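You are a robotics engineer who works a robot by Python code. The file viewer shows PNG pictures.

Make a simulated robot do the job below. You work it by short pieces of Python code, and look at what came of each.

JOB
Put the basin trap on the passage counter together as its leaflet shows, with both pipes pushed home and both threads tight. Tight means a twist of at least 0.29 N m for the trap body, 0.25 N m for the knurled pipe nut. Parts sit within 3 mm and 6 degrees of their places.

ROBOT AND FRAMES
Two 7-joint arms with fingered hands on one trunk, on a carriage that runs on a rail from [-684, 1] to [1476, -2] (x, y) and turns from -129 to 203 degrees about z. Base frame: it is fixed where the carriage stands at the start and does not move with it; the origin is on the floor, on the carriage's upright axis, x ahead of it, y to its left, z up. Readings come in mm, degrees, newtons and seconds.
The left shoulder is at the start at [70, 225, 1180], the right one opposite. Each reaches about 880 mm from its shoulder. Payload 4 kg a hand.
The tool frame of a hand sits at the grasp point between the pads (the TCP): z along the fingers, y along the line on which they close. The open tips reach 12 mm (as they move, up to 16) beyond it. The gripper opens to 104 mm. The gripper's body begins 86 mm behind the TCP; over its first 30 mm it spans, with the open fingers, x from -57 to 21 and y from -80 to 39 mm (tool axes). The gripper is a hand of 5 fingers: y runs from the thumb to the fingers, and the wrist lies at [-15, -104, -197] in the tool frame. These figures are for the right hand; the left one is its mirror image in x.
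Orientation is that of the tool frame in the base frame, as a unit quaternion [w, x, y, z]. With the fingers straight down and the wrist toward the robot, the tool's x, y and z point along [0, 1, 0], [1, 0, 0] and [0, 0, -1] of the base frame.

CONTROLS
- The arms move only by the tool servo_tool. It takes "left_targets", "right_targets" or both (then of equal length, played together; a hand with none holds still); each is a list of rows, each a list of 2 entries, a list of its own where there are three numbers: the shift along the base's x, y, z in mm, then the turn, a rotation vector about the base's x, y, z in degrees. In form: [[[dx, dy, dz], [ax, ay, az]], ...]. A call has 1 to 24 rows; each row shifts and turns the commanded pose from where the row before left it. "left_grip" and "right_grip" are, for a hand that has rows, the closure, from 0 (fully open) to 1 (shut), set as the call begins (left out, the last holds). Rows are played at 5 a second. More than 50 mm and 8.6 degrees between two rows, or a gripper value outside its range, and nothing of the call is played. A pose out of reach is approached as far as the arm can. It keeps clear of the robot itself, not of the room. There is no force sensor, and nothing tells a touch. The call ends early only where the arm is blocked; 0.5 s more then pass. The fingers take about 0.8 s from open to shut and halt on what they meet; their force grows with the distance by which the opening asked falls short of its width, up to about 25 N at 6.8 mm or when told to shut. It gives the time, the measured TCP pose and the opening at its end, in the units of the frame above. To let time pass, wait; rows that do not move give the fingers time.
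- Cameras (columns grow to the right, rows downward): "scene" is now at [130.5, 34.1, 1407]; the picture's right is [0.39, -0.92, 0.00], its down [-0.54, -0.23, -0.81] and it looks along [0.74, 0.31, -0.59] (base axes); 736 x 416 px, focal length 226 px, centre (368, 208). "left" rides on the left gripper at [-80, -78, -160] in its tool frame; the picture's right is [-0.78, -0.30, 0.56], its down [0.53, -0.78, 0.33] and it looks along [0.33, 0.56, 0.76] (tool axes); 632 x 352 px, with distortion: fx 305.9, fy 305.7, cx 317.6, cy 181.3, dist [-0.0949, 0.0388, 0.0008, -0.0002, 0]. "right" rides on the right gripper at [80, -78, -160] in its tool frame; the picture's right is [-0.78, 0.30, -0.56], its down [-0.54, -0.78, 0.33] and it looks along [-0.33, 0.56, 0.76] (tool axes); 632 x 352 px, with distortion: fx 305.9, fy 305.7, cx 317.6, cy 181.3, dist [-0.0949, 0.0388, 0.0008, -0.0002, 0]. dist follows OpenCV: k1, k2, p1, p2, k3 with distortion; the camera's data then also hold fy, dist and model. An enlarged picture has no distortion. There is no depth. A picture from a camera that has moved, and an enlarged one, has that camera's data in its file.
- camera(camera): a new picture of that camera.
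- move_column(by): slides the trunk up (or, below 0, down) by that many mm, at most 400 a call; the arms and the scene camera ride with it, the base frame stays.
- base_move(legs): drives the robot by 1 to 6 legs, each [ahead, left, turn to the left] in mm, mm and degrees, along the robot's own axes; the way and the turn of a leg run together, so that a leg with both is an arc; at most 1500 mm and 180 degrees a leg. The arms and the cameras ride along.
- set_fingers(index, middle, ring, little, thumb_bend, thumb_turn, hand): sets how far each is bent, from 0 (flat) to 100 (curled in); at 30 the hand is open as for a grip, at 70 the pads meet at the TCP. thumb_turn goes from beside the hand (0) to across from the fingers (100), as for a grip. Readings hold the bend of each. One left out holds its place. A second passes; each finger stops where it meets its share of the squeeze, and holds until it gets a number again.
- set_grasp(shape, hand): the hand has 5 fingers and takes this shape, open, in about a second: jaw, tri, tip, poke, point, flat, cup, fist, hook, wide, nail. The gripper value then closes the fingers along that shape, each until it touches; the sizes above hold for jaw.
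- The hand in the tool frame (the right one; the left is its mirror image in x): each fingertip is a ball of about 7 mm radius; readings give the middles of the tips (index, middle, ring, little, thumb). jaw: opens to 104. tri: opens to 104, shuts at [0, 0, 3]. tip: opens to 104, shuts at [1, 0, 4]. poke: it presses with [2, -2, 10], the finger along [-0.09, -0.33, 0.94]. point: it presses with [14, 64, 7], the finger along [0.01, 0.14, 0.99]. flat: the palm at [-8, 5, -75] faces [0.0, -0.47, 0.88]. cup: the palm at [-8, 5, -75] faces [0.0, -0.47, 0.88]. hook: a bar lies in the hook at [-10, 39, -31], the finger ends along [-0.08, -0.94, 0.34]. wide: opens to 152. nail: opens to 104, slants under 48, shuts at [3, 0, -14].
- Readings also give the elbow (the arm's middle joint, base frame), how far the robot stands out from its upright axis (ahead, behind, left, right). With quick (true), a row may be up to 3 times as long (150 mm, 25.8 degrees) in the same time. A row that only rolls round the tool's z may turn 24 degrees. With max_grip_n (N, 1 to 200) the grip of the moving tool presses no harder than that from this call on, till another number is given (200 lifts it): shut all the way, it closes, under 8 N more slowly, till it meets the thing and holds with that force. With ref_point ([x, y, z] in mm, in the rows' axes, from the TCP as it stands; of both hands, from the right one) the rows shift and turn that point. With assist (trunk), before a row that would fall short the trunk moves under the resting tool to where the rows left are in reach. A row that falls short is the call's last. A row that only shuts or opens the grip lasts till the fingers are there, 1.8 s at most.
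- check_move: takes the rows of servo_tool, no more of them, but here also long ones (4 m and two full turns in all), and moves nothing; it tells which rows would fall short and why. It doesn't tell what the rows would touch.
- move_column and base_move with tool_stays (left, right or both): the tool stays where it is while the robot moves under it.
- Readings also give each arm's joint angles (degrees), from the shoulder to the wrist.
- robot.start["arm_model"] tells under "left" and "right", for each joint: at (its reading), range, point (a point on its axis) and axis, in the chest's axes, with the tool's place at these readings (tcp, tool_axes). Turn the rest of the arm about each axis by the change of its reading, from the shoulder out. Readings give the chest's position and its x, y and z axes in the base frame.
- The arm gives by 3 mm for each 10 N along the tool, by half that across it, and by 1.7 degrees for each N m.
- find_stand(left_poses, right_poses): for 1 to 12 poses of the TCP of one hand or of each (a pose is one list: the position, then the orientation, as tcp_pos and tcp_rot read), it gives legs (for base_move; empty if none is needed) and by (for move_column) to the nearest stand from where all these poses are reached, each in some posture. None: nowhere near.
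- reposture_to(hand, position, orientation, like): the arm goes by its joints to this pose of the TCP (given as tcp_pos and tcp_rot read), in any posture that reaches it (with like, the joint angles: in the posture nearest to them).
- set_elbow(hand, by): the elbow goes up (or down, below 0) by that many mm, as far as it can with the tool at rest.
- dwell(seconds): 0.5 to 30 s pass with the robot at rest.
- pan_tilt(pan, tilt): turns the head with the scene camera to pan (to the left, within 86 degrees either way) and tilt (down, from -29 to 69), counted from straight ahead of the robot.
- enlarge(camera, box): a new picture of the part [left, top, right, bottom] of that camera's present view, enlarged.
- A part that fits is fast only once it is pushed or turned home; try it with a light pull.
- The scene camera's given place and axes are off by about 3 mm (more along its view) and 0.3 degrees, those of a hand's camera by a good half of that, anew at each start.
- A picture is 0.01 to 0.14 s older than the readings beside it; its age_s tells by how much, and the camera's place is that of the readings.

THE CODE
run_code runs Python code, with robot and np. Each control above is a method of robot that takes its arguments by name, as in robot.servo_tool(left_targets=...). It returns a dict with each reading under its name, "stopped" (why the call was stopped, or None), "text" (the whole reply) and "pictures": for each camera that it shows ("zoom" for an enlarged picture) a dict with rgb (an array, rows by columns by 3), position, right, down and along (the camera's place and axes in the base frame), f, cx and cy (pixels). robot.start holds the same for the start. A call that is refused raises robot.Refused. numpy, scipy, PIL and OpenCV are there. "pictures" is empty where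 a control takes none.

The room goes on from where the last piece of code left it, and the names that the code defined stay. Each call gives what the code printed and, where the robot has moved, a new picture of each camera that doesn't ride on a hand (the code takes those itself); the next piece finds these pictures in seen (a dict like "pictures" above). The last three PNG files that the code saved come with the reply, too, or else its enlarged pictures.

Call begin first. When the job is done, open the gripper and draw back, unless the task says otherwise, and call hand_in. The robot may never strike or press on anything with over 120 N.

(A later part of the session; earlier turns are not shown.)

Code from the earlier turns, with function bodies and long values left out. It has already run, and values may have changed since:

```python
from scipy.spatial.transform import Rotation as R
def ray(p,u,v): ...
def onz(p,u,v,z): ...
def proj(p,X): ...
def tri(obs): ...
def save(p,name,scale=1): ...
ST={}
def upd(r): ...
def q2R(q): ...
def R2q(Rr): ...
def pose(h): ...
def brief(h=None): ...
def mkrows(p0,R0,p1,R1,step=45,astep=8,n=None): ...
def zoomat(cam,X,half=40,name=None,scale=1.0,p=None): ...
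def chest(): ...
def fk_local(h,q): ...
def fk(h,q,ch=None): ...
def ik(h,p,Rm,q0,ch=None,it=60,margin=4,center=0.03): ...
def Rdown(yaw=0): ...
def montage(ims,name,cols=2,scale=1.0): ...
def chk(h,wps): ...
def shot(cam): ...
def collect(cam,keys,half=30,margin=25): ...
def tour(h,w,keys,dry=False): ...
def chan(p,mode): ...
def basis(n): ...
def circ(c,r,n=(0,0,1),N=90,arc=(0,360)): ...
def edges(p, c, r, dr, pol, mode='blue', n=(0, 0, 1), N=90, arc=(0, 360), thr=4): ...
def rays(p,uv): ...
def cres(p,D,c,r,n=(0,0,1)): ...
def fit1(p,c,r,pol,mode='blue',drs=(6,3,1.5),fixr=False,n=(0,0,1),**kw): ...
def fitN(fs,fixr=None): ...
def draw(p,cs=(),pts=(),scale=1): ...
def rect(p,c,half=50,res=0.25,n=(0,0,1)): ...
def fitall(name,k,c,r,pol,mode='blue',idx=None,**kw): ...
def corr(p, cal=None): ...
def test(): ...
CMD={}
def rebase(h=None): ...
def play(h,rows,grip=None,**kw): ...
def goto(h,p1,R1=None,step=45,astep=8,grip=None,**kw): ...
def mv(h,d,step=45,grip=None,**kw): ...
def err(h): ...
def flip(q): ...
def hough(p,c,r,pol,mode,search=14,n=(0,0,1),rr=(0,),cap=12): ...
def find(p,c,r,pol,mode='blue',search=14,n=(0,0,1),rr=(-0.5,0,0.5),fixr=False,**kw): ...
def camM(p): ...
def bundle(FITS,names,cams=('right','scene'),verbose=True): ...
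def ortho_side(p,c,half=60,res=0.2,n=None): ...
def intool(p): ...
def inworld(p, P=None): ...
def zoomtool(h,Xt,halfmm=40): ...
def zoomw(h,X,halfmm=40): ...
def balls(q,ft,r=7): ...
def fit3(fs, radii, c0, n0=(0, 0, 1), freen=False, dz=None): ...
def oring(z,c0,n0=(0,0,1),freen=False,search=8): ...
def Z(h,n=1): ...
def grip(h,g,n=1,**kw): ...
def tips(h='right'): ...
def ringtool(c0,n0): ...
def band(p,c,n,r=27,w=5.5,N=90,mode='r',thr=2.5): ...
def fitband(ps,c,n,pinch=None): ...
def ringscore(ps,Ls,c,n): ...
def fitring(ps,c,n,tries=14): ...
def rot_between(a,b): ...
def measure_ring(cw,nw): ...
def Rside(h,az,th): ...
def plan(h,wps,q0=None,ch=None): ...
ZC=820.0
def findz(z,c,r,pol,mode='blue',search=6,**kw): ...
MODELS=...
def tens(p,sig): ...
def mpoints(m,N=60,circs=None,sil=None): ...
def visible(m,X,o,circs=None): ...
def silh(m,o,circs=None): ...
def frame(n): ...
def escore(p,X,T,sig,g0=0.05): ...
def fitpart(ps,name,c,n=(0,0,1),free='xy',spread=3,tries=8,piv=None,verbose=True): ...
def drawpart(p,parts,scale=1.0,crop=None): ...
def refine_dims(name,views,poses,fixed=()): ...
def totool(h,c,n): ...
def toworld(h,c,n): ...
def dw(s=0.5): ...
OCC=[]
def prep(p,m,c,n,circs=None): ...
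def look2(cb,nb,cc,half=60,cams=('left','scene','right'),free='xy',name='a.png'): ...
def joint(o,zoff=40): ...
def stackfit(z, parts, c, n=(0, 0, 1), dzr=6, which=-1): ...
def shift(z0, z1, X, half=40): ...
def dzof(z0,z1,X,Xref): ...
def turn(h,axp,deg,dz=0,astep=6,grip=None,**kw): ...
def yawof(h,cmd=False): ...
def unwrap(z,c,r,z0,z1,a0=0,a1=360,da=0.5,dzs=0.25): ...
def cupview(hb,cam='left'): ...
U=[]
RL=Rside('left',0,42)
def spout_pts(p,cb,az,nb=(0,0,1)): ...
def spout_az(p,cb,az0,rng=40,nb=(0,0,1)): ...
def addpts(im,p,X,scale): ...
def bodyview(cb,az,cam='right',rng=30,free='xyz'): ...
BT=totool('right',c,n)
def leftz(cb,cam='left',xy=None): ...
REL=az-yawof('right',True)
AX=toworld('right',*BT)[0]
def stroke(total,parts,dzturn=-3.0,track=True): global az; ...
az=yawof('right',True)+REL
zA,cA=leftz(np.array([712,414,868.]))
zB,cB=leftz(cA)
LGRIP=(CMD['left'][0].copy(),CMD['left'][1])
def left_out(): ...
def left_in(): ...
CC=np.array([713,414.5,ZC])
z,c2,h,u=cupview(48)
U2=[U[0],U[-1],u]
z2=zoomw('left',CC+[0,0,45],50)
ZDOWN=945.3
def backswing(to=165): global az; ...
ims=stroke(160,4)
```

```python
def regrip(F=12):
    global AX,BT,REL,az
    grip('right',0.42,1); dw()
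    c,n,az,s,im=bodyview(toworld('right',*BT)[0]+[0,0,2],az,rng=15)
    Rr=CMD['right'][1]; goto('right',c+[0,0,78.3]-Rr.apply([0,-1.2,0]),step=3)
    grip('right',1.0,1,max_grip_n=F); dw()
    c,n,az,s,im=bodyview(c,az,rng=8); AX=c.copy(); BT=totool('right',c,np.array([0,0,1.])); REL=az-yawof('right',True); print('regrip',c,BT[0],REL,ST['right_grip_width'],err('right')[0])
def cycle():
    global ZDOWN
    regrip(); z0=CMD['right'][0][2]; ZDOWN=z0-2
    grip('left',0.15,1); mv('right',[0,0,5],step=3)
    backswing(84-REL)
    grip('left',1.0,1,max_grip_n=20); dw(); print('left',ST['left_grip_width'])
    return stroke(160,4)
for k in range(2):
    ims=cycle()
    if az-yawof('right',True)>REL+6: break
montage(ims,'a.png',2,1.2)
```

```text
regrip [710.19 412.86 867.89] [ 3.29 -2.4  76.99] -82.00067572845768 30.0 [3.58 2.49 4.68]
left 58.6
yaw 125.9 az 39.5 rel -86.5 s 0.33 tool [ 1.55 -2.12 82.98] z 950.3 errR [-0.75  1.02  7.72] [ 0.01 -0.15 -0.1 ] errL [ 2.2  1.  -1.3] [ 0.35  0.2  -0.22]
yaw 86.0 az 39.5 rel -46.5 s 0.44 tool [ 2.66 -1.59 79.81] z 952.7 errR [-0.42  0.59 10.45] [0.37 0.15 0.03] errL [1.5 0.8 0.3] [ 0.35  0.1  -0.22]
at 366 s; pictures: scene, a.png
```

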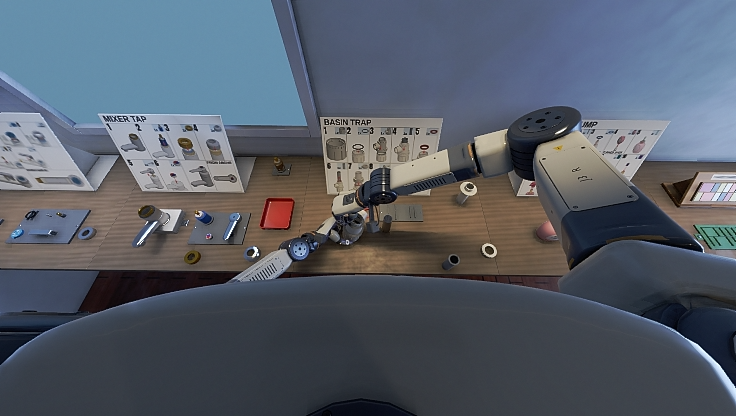

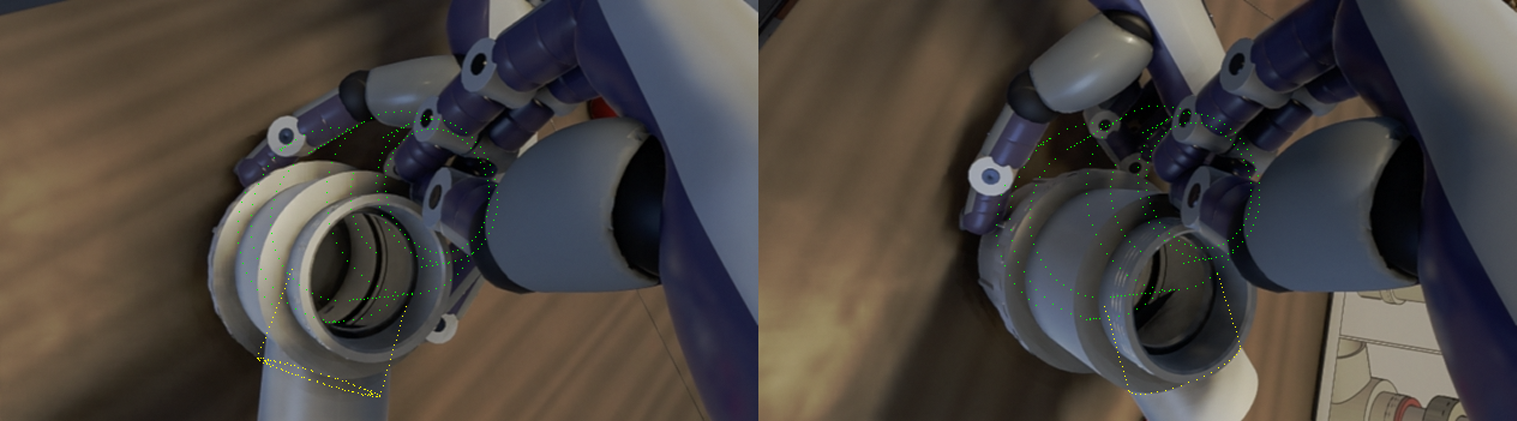

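```python
print(ST['right_grip_width'],tips().tolist(),ST['left_grip_width'],tips('left').tolist())
montage([zoomw('right',np.array([712,414,900.]),90),zoomw('left',np.array([720,420,905.]),90),zoomw('scene',[710,410,880],70)],'a.png',2,1.2)
```

```text
0.0 [[8.7, 3.4, 4.6], [-9.5, 3.4, 3.2], [-25.5, -3.7, -65.9], [-36.8, -4.7, -70.9], [0.5, -1.2, 2.2]] 57.2 [[-8.5, 42.0, 3.9], [7.9, 39.4, 4.1], [24.5, -4.8, -66.0], [36.5, -4.9, -71.1], [-0.1, -33.7, 3.1]]
at 366 s; pictures: a.png
```

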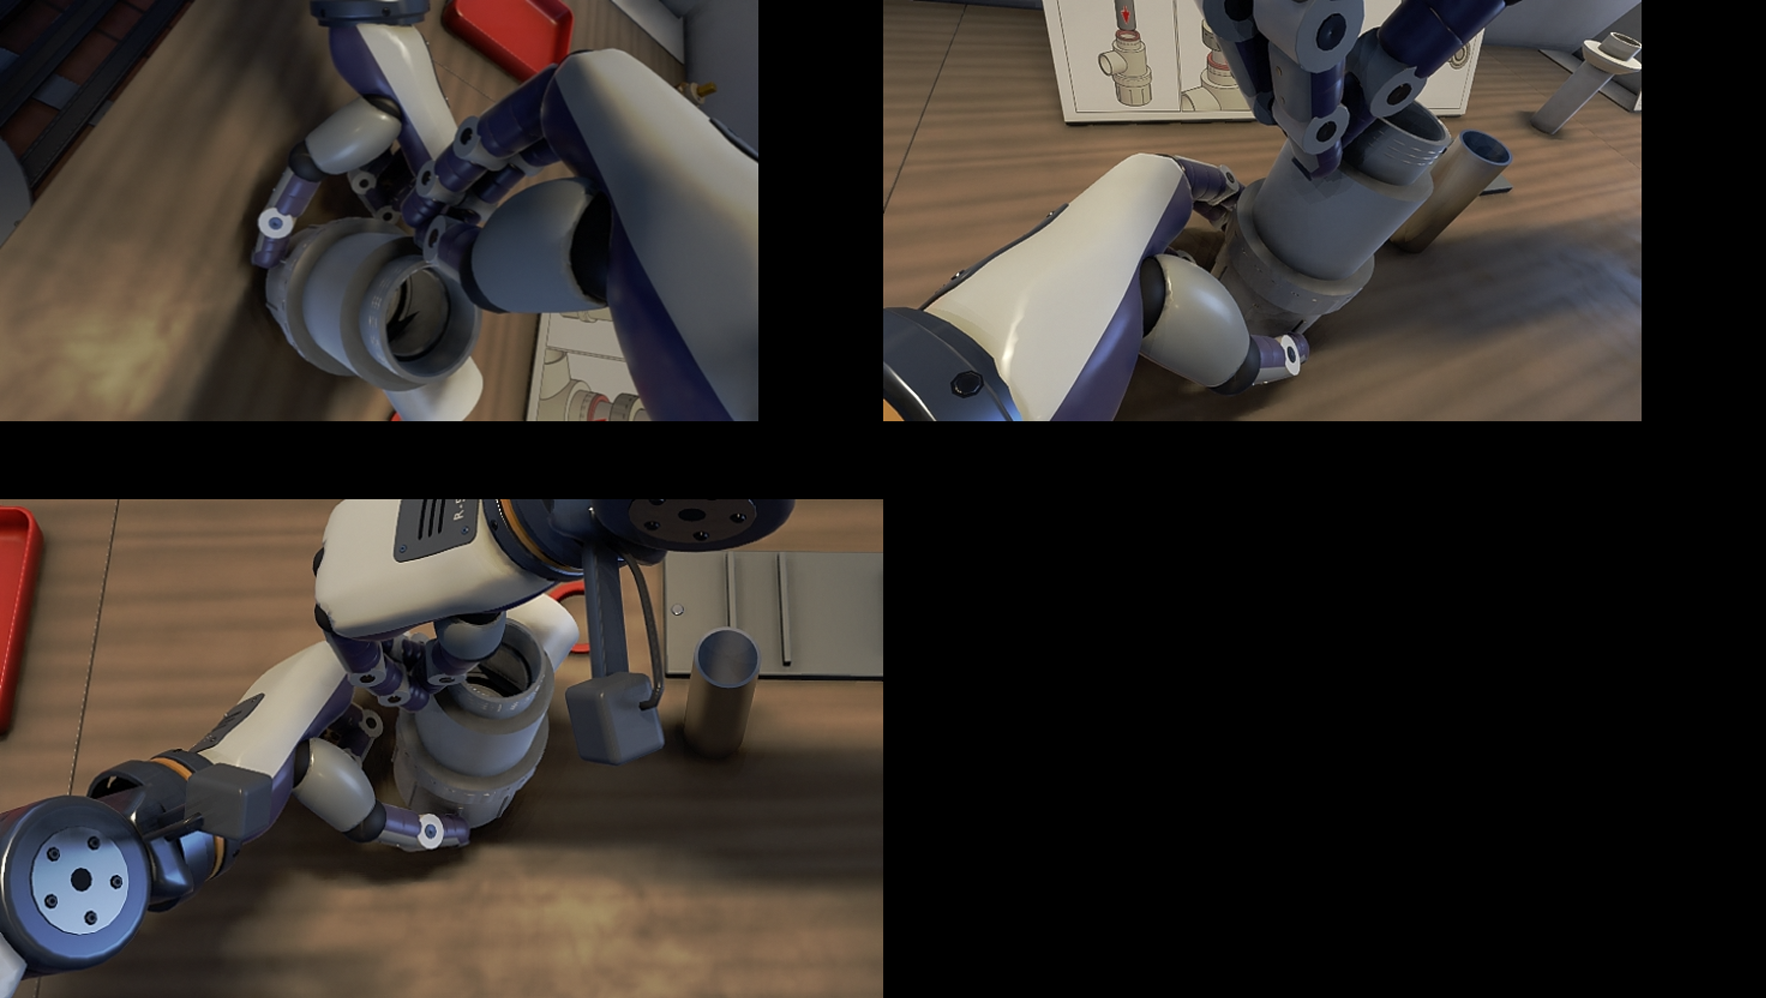

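```python
mv('right',[0,0,14],step=3); mv('right',[0,0,30],step=8); grip('right',0.2,1); dw(); print(err('right'),err('left'),ST['left_grip_width'])
OCC.clear()
zr=zoomw('right',np.array([725,420,900.]),80); zl=zoomw('left',np.array([725,420,905.]),80); zs=zoomw('scene',[715,410,880],60)
best=None
for n0_ in ([0.1,0.05,1],[0.2,0.1,1],[0.3,0.1,1],[0.2,0.2,1]):
    n0_=np.array(n0_)/np.linalg.norm(n0_); cb,nb=fitpart([zr,zl,zs],'body',np.array([714,417,845])+n0_*26,n0_,free='all',spread=4,tries=3)
    sc_=np.mean([escore(p,cb+X@frame(nb).T,T@frame(nb).T,1.0).mean() for p in (zr,zl,zs) for X,T in [prep(p,MODELS['body'],cb,nb)]])
    if best is None or sc_>best[0]: best=(sc_,cb,nb)
_,cb,nb=best
montage([drawpart(p,[('body',cb,nb)],1.2) for p in (zr,zl,zs)],'a.png',2)
```

```text
(array([-0.42,  1.59,  6.45]), array([ 0.29,  0.07, -0.05])) (array([ 1.7,  1.7, -0.9]), array([ 0.05,  0.1 , -0.1 ])) 56.8
body at [718.59 422.05 870.08] n [0.121, 0.069, 0.99] score 0.59
body at [718.34 421.84 870.08] n [0.124, 0.071, 0.99] score 0.58
body at [718.09 421.81 870.15] n [0.125, 0.071, 0.99] score 0.57
body at [718.47 421.9  870.01] n [0.123, 0.071, 0.99] score 0.59
at 370 s; pictures: scene, a.png
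```

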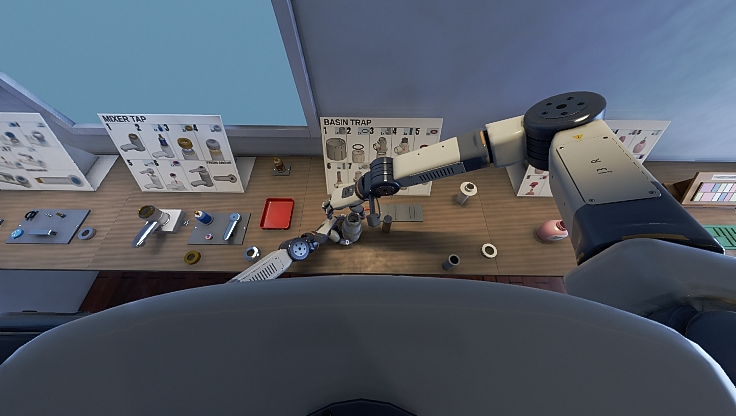

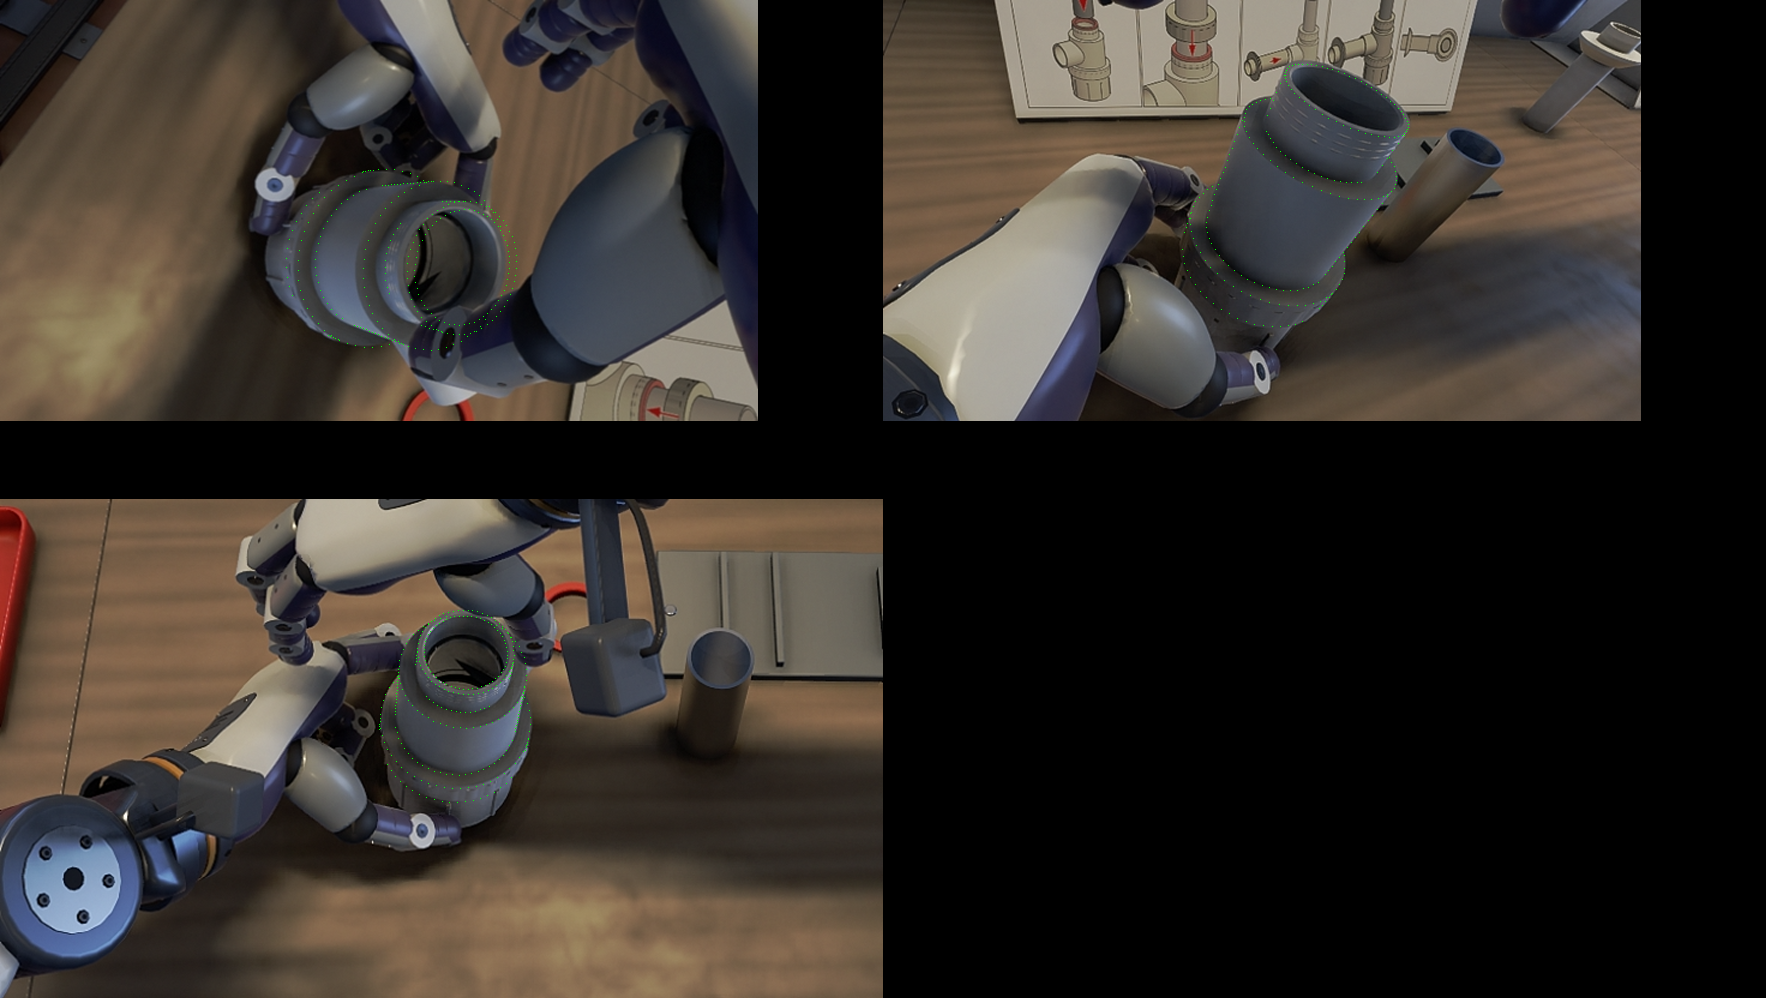

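```python
rebase()
grip('left',1.0,2,max_grip_n=4); dw(); print(ST['left_grip_width'])
grip('left',0.36,2); dw(); print(ST['left_grip_width']); grip('left',0.15,1); dw(1); rebase()
def look3(cb,nb=(0,0,1),cams=('right','left','scene'),free='all',spread=3,half=75,name='a.png',az0=None,rng=40):
    OCC.clear(); ps=[zoomw(c,cb+[0,0,35],half if c!='scene' else 60) for c in cams]
    c,n=fitpart(ps,'body',cb,nb,free=free,spread=spread,tries=5)
    ims=[drawpart(p,[('body',c,n)],1.0) for p in ps]; a=None
    if az0 is not None:
        res=[spout_az(p,c,az0,rng,n) for p in ps]; print('az',res); a=max(res,key=lambda t:t[1])[0]
        for im,p in zip(ims,ps): addpts(im,p,spout_pts(p,c,a,n)[0],1.0)
    montage(ims,name,2,1.2); return c,n,a,ps
cb,nb,az,ps=look3(np.array([714,418,866.]),az0=45)
for p in ps: fitpart(p,'body',cb,nb,free='xyz',spread=2,tries=3)
```

```text
63.9
64.4
body at [715.5  417.88 866.99] n [-0.007, 0.006, 1.0] score 0.66
az [(60.0, 0.43299086471432985), (7.0, 0.32632591111126924), (57.5, 0.364108896378567)]
body at [714.14 419.39 864.52] n [-0.007, 0.006, 1.0] score 0.70
body at [715.87 418.25 866.48] n [-0.007, 0.006, 1.0] score 0.69
body at [715.99 418.2  865.61] n [-0.007, 0.006, 1.0] score 0.71
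at 375 s; pictures: scene, a.png
```

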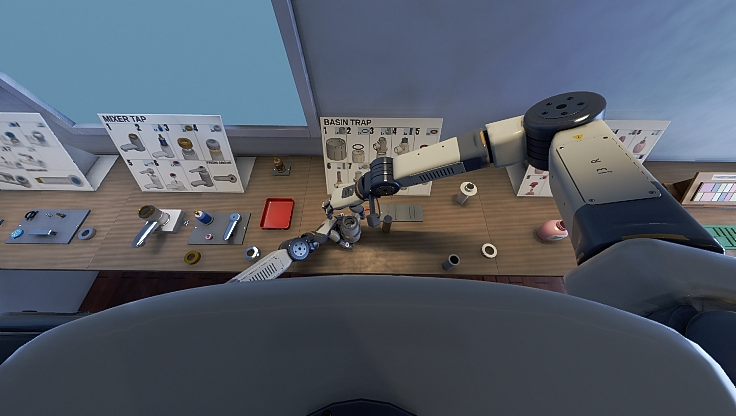

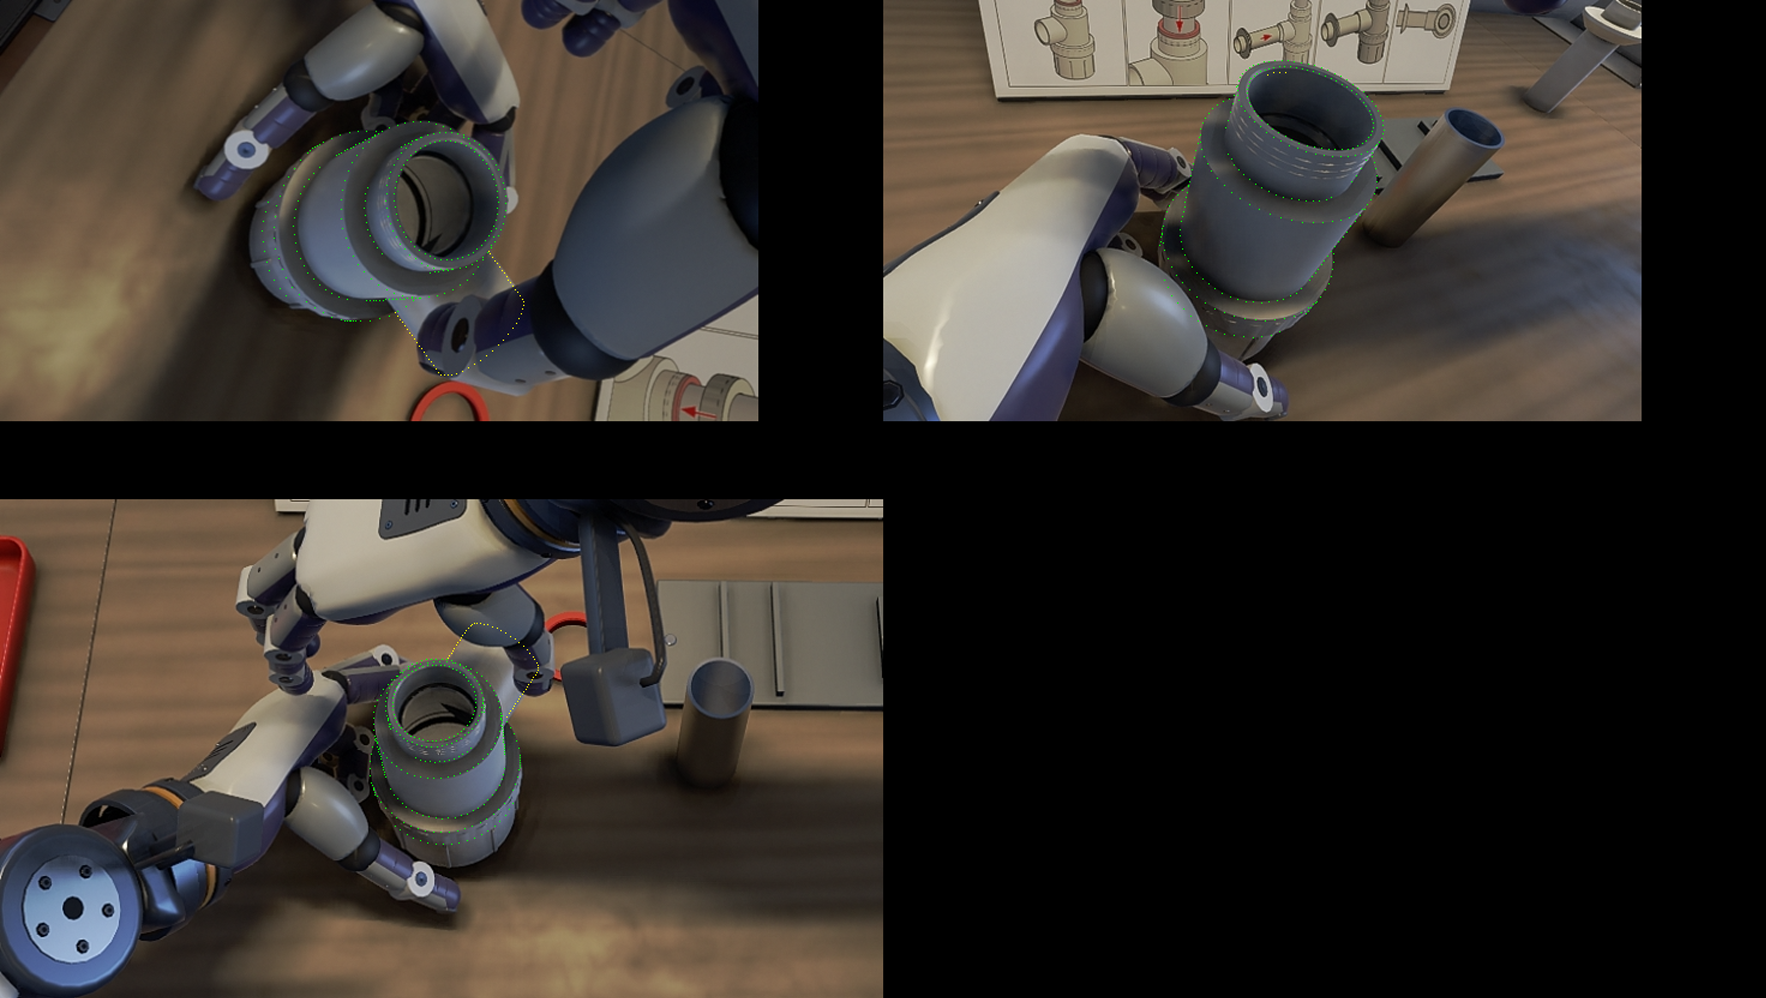

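```python
def inworld(p,P=None):
    h=p['cam']; q=intool(p); pp,Rr=P or pose(h)
    q['position']=pp+Rr.apply(q['position'])
    for k in('right','down','along'): q[k]=Rr.apply(q[k])
    return q
def zoomw(h,X,halfmm=40):
    if h=='scene':
        p=shot('scene'); p['cam']='scene'; pc=corr(p); d=(np.array(X)-pc['position'])@pc['along']
        z=zoomat('scene',X,max(34,halfmm*226/d),p=pc); z['cam']='scene'; return corr(z)
    p,Rr=pose(h); return inworld(zoomtool(h,Rr.inv().apply(np.array(X,float)-p),halfmm))
def totool(h,c,n):
    p,Rr=pose(h); return Rr.inv().apply(c-p),Rr.inv().apply(n)
def toworld(h,c,n):
    p,Rr=pose(h); return p+Rr.apply(c),Rr.apply(n)
def turn(h,ct,deg,dz=0,astep=6,grip=None,**kw):
    # about the vertical through the tool-frame point ct
    n=int(np.ceil(abs(deg)/astep)); o=-pose(h)[1].apply(ct); o[2]=0; rows=[]; prev=o
    for i in range(1,n+1):
        q=R.from_euler('z',deg*i/n,degrees=True).apply(o)+[0,0,dz*i/n]; rows.append([(q-prev).tolist(),[0,0,deg/n]]); prev=q
    return play(h,rows,grip,**kw)
def to(h,p1,R1=None,step=20,astep=6,**kw):
    # absolute move from the measured pose (free air)
    rebase(h); return goto(h,p1,R1,step,astep,**kw)
def bodyview(cb,az,cam='right',rng=30,free='xyz',spread=2):
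    OCC.clear(); z=zoomw(cam,cb+[0,0,45],68); c,n=fitpart(z,'body',cb,free=free,spread=spread,tries=3,verbose=False); a,s=spout_az(z,c,az,rng,n)
    return c,n,a,s,addpts(drawpart(z,[('body',c,n)],1.0),z,spout_pts(z,c,a,n)[0],1.0)
cb=np.array([715.7,418.3,865.5])
to('left',[713.4,420,845.5],RL,step=4); grip('left',1.0,1,max_grip_n=20); dw(); print(ST['left_grip_width'],tips('left').tolist())
to('right',cb+[0,0,105],Rdown(140),grip=0.36); dw()
c,n,az,s,im=bodyview(cb,59); print(c,az,s); ims=[im]
to('right',c+[0,0,78]-Rdown(140).apply([0,-1.2,0]),Rdown(140),step=6); dw()
c,n,az,s,im=bodyview(c,az); print(c,az,s,totool('right',c,n)); ims.append(im)
cb,nb,az,ps=look3(c,cams=('left','scene'),name='b.png',az0=az,rng=10); print(totool('right',cb,nb))
montage(ims,'a.png',2,1.2)
```

```text
56.3 [[-9.7, 33.4, 3.9], [9.7, 33.8, 3.9], [24.9, -6.8, -63.9], [35.9, -6.0, -68.3], [-0.7, -39.1, 3.5]]
[713.91 419.9  866.68] 60.0 0.5984737391614213
[714.16 417.9  866.29] 60.0 0.5362975294314992 (array([ 0.06, -0.88, 78.3 ]), array([-0.,  0., -1.]))
body at [715.13 418.83 864.38] n [-0.013, 0.002, 1.0] score 0.47
az [(68.0, 0.2459366701787039), (60.0, 0.6177209421766544)]
(array([ 0.2 , -2.23, 80.21]), array([-0.01,  0.01, -1.  ]))
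at 383 s; pictures: scene, b.png, a.png
```

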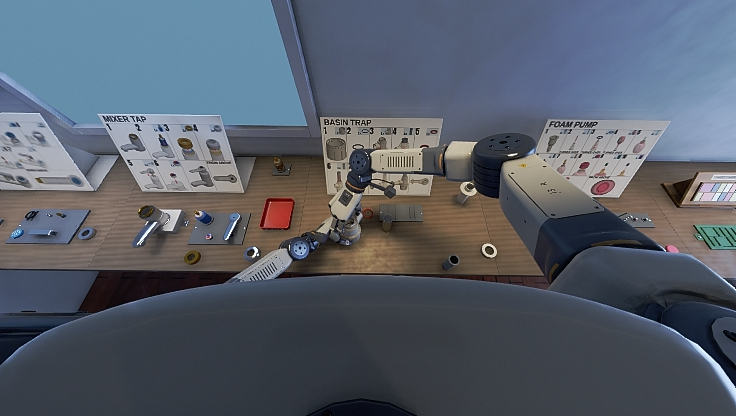

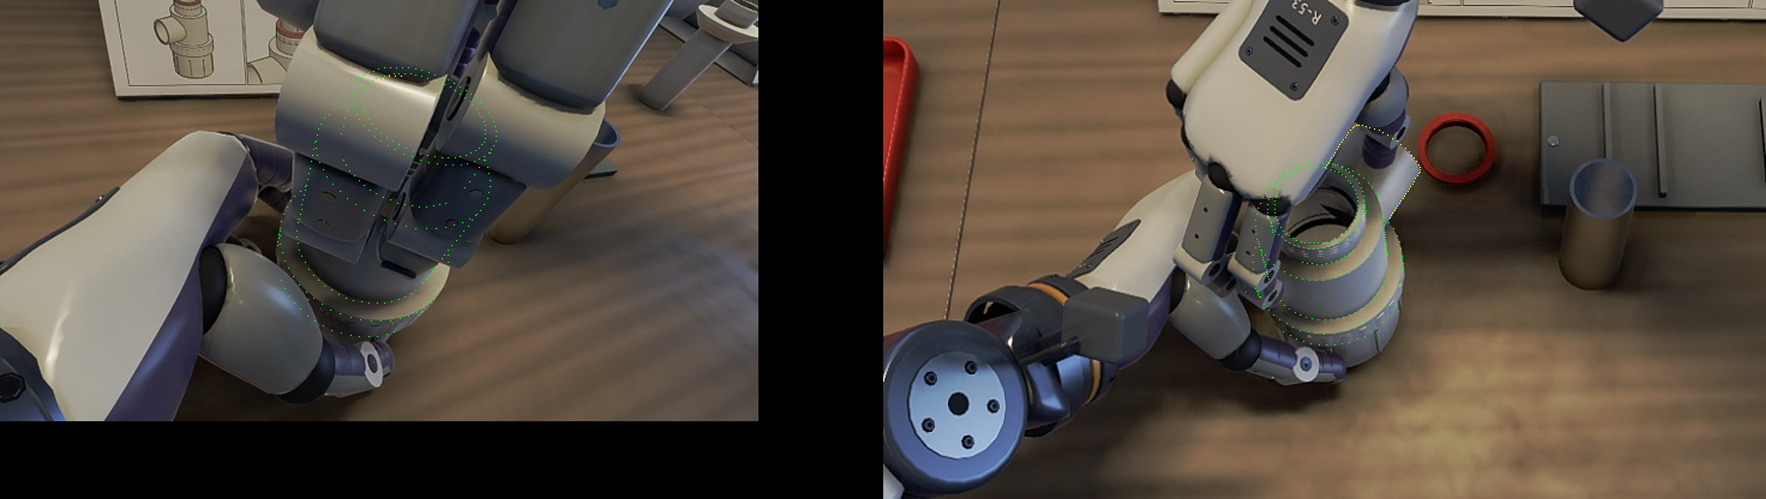

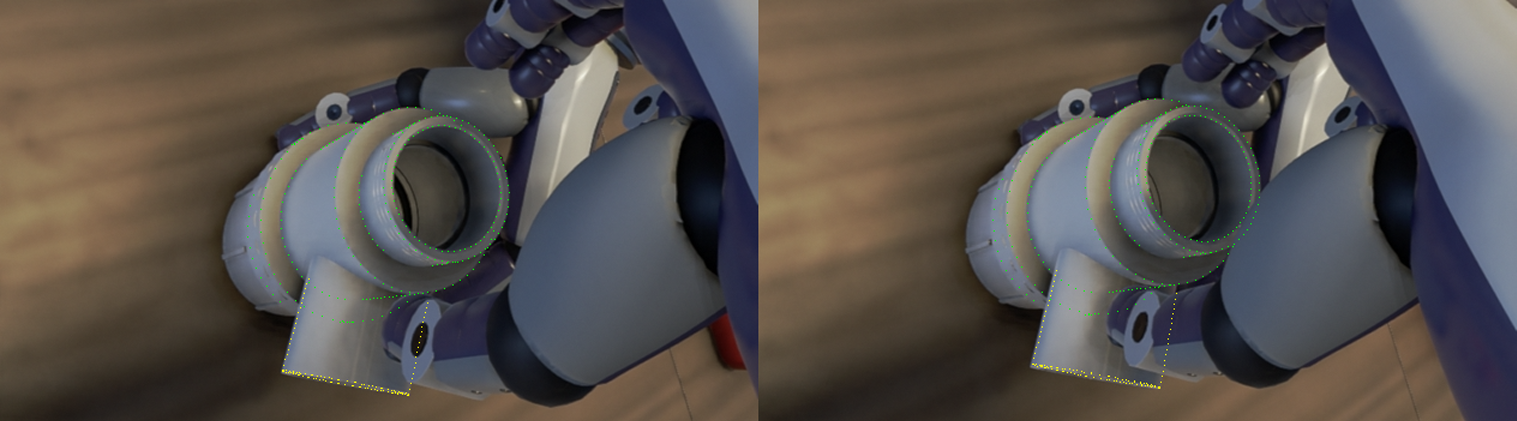

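```python
def stroke(total,parts,pitch=2.8):
    ims=[]; global az,OK
    OK=True
    for k in range(parts):
        r=turn('right',BT[0],-total/parts,-pitch*total/parts/360,astep=5); dw()
        c,n,az,s,im=bodyview(toworld('right',*BT)[0],az-total/parts*0.5,rng=total/parts*0.5+6,spread=1.5); ims.append(im); ct=totool('right',c,n)[0]
        print('yaw %.1f az %.1f rel %.1f s %.2f'%(yawof('right'),az,az-yawof('right'),s),'tool',ct,'w',ST['right_grip_width'],'z',pose('right')[0][2],'errR',*err('right'),'errL',*err('left'))
        if r.get('bad') or az-yawof('right')>REL+4 or not 31<ST['right_grip_width']<40 or np.linalg.norm(ct-BT[0])>3.5: OK=False; break
    return ims
mv('right',[0,0,-1],step=2); grip('right',1.0,1,max_grip_n=12); dw(); rebase()
c,n,az,s,im=bodyview(c,az,rng=8); BT=totool('right',c,np.array([0,0,1.])); REL=az-yawof('right'); print(BT,REL,ST['right_grip_width'])
ims=stroke(140,5); montage(ims[-4:],'a.png',2,1.2)
```

```text
(array([ 0.04, -2.11, 77.33]), array([-0.,  0., -1.])) -79.86736521910129 38.9
yaw 112.0 az 34.0 rel -78.0 s 0.57 tool [-0.58 -2.16 77.3 ] w 38.9 z 943.3 errR [-1.1   0.41 -0.18] [-0.18  0.2   0.15] errL [ 0.  -0.1  0. ] [-0.1   0.1  -0.05]
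yaw 83.8 az 6.0 rel -77.8 s 0.63 tool [-0.52 -2.38 76.46] w 38.9 z 943.2 errR [-1.26  0.22 -0.06] [-0.12 -0.   -0.03] errL [0. 0. 0.] [-0.1   0.1  -0.05]
yaw 55.7 az -22.5 rel -78.2 s 0.52 tool [-0.26 -1.46 78.28] w 38.8 z 943.4 errR [-1.04 -0.06  0.35] [-0.01 -0.24 -0.17] errL [ 0.2 -0.2 -0.1] [-0.1   0.1  -0.05]
yaw 27.9 az -48.5 rel -76.4 s 0.49 tool [ 0.3  -0.6  78.49] w 34.3 z 943.9 errR [-0.82  0.62  1.07] [ 0.12 -0.12  0.04] errL [-0.1 -0.1 -0.1] [ 0.05  0.1  -0.1 ]
yaw -0.2 az -77.0 rel -76.8 s 0.37 tool [-0.46 -0.31 79.2 ] w 35.0 z 943.1 errR [-1.69 -0.59  0.49] [-0.03  0.14 -0.1 ] errL [-0.2 -0.2  0. ] [ 0.05  0.26 -0.1 ]
at 396 s; pictures: scene, a.png
```

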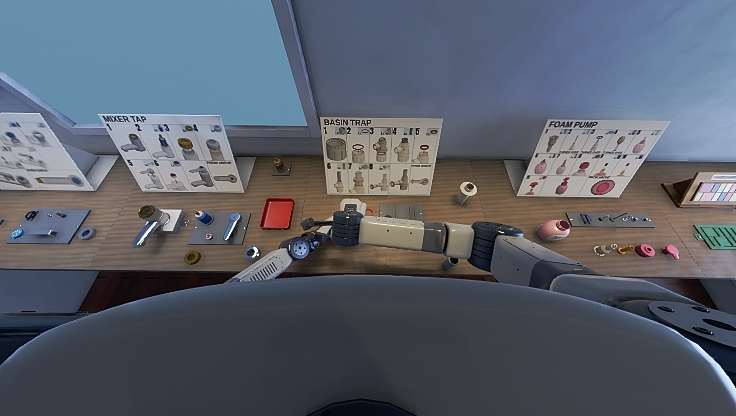

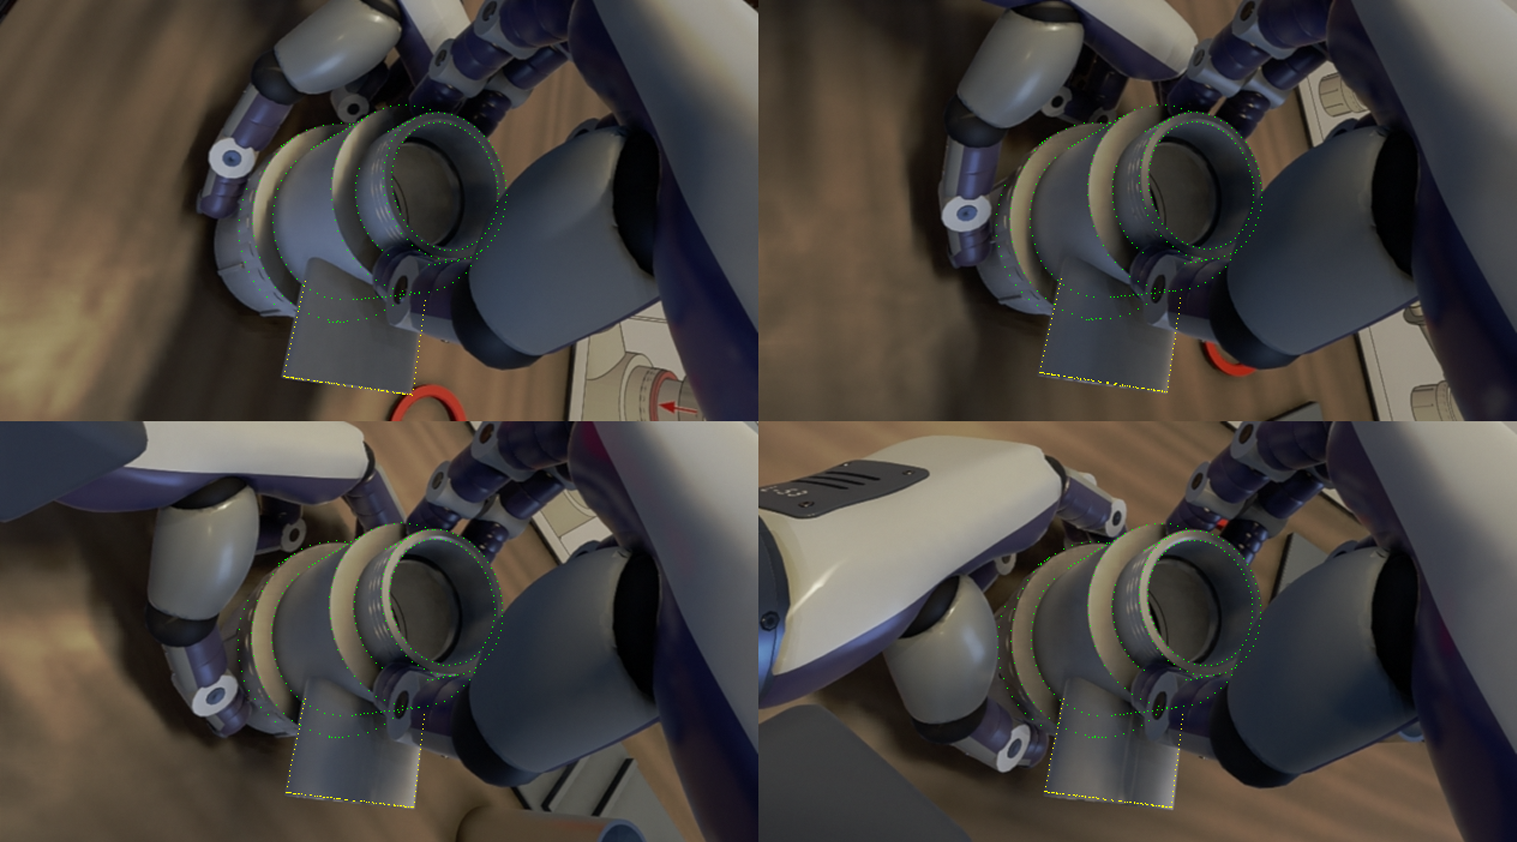

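```python
def remeasure(rng=8):
    global az,BT,REL
    c,n,az,s,im=bodyview(toworld('right',*BT)[0],yawof('right')+REL,rng=rng,spread=1.5); BT=totool('right',c,np.array([0,0,1.])); REL=az-yawof('right')
    print('meas',c,'tool',BT[0],'rel %.1f'%REL,'w',ST['right_grip_width'],'s %.2f'%s); return im
def back(azto=84):
    grip('right',1.0,1,max_grip_n=20); grip('left',0.15,1); dw(); z0=pose('right')[0][2]
    mv('right',[0,0,5],step=3); turn('right',BT[0],azto-REL-yawof('right'),0,astep=7); dw()
    im=remeasure(); print('z',pose('right')[0][2],z0)
    c=toworld('right',*BT)[0]; d=np.array([715,418.3,0])-c; d[2]=0; rebase('right'); mv('right',d,step=3)
    mv('right',[0,0,z0-0.7-pose('right')[0][2]],step=2); dw()
    grip('left',1.0,1,max_grip_n=20); dw(); print('left',ST['left_grip_width'],'z',pose('right')[0][2]); rebase()
    return im
REL=az-yawof('right')
im0=back(); im1=remeasure()
ims=[im0,im1]
if 31<ST['right_grip_width']<40 and 53<ST['left_grip_width']<62:
    grip('right',1.0,1,max_grip_n=12); ims+=stroke(160,5)[-2:]
montage(ims,'a.png',2,1.2)
```

```text
meas [712.1  417.57 866.97] tool [-0.82  0.08 80.53] rel -84.8 w 32.1 s 0.33
z 947.5 943.0
left 54.0 z 943.7
meas [716.25 416.8  863.24] tool [-0.32 -0.26 80.46] rel -82.3 w 31.2 s 0.34
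yaw 129.1 az 53.7 rel -75.3 s 0.41 tool [-0.64 -0.7  79.86] w 33.1 z 943.2 errR [-0.45  0.64 -0.25] [-0.13  0.09  0.07] errL [0.3 0.2 0. ] [-0.16 -0.1  -0.2 ]
at 413 s; pictures: scene, a.png
```

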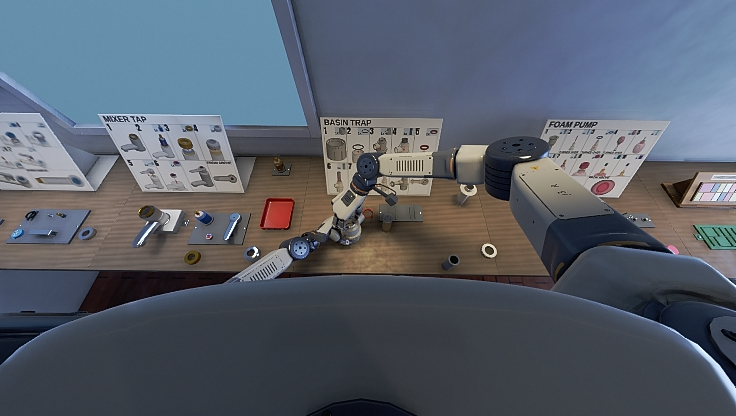

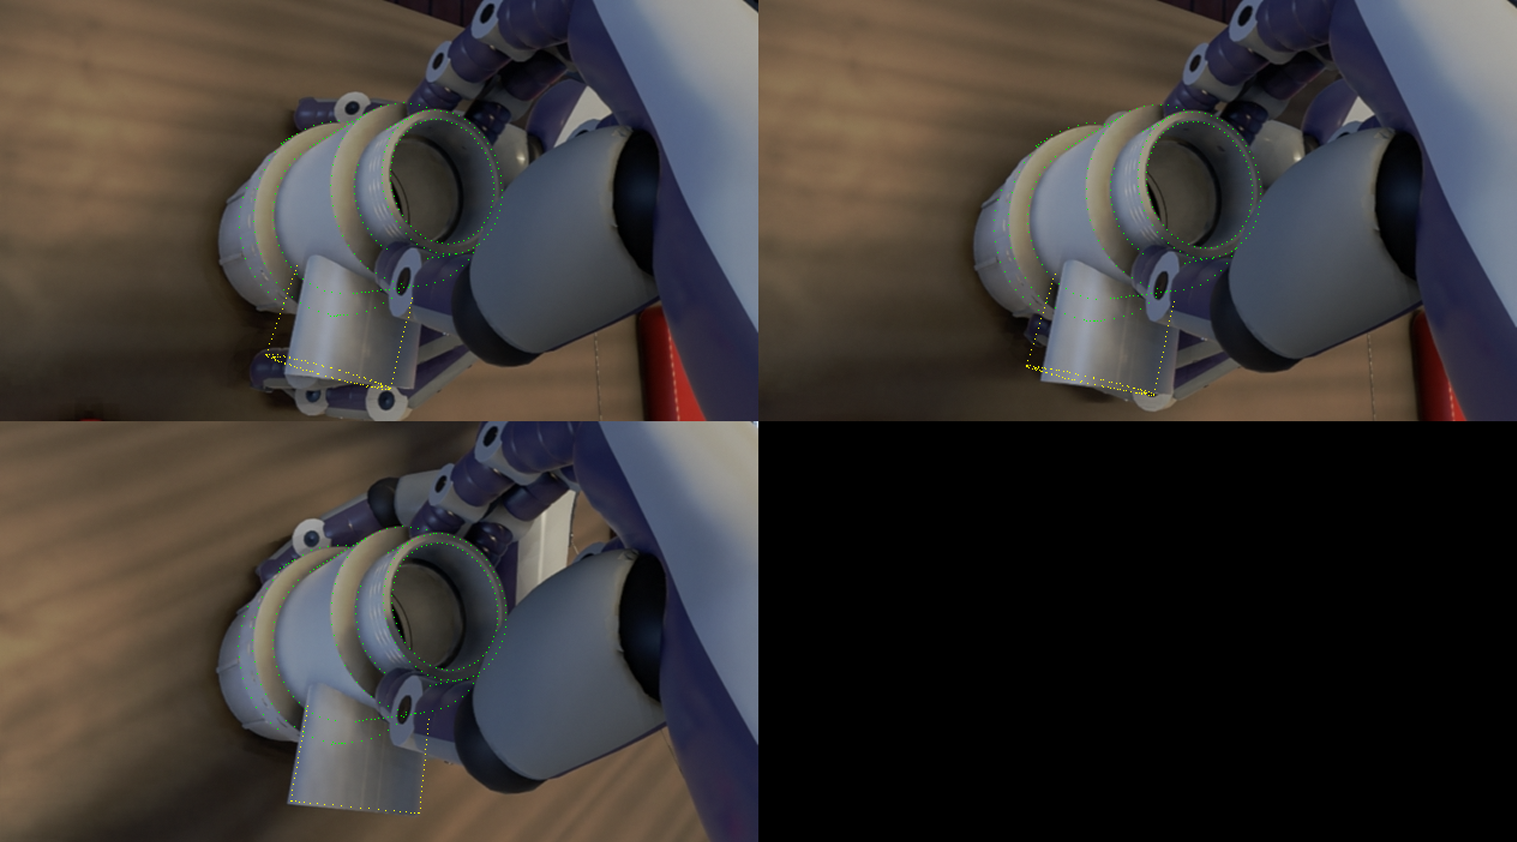

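```python
def bodyview(cb,az,cam='right',rng=30,free='all',spread=2):
    OCC.clear(); z=zoomw(cam,cb+[0,0,45],68); c,n=fitpart(z,'body',cb,free=free,spread=spread,tries=3,verbose=False); a,s=spout_az(z,c,az,rng,n)
    return c,n,a,s,addpts(drawpart(z,[('body',c,n)],1.0),z,spout_pts(z,c,a,n)[0],1.0)
def reseat(F=12):
    global az,BT,REL,cb
    c=toworld('right',*BT)[0]; az=yawof('right')+REL
    grip('right',0.38,1); grip('left',0.2,1); dw()
    c,n,az,s,im=bodyview(c,az,rng=10,free='xyz'); print('free',c,az,'%.2f'%s)
    to('left',[c[0]-1.5,c[1]+1.8,845.5],RL,step=4); grip('left',1.0,1,max_grip_n=20); dw()
    c,n,az,s,im=bodyview(c,az,rng=10); print('held',c,np.round(n,3).tolist(),az,ST['left_grip_width'])
    Rr=Rdown(yawof('right')); to('right',c+n*78.0-Rr.apply([0,-1.0,0]),Rr,step=3); dw()
    grip('right',1.0,1,max_grip_n=F); dw(); rebase()
    c,n,az,s,im=bodyview(c,az,rng=8); BT=totool('right',c,np.array([0,0,1.])); REL=az-yawof('right'); cb=c
    print('grip',c,np.round(n,3).tolist(),BT[0],'rel %.1f'%REL,ST['right_grip_width'],'%.2f'%s); return im
REL=-76; im=reseat()
ims=[im]+stroke(128,4)[-3:]; montage(ims,'a.png',2,1.2)
```

```text
free [716.98 418.61 863.26] 52.573353920910364 0.50
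held [717.18 418.25 862.77] [-0.003, 0.006, 1.0] 51.573353920910364 53.8
grip [716.76 419.37 861.99] [-0.004, 0.0, 1.0] [ 1.56 -2.09 78.91] rel -77.4 38.3 0.54
yaw 97.5 az 22.1 rel -75.4 s 0.47 tool [ 0.5  -2.24 78.85] w 38.2 z 941.0 errR [-0.08 -1.83  0.35] [-0.04  0.35  0.49] errL [-0.1 -0.1  0.2] [ 0.09  0.1  -0.21]
yaw 65.4 az -9.4 rel -74.8 s 0.42 tool [ 1.36 -1.77 79.2 ] w 37.8 z 941.6 errR [0.12 0.05 1.2 ] [-0.4   0.23  0.44] errL [-0.2 -0.1 -0.1] [ 0.09  0.1  -0.21]
yaw 33.4 az -40.9 rel -74.3 s 0.45 tool [ 1.3  -1.68 79.76] w 37.0 z 940.3 errR [-0.54 -0.15  0.15] [-0.1   0.06  0.38] errL [-0.3 -0.1 -0.1] [ 0.09  0.1  -0.21]
yaw 1.3 az -73.4 rel -74.7 s 0.51 tool [ 1.48 -1.4  79.09] w 33.3 z 941.7 errR [ 0.61 -0.67  1.8 ] [0.06 0.1  0.29] errL [-0.3 -0.1  0.1] [ 0.14 -0.   -0.31]
at 431 s; pictures: scene, a.png
```

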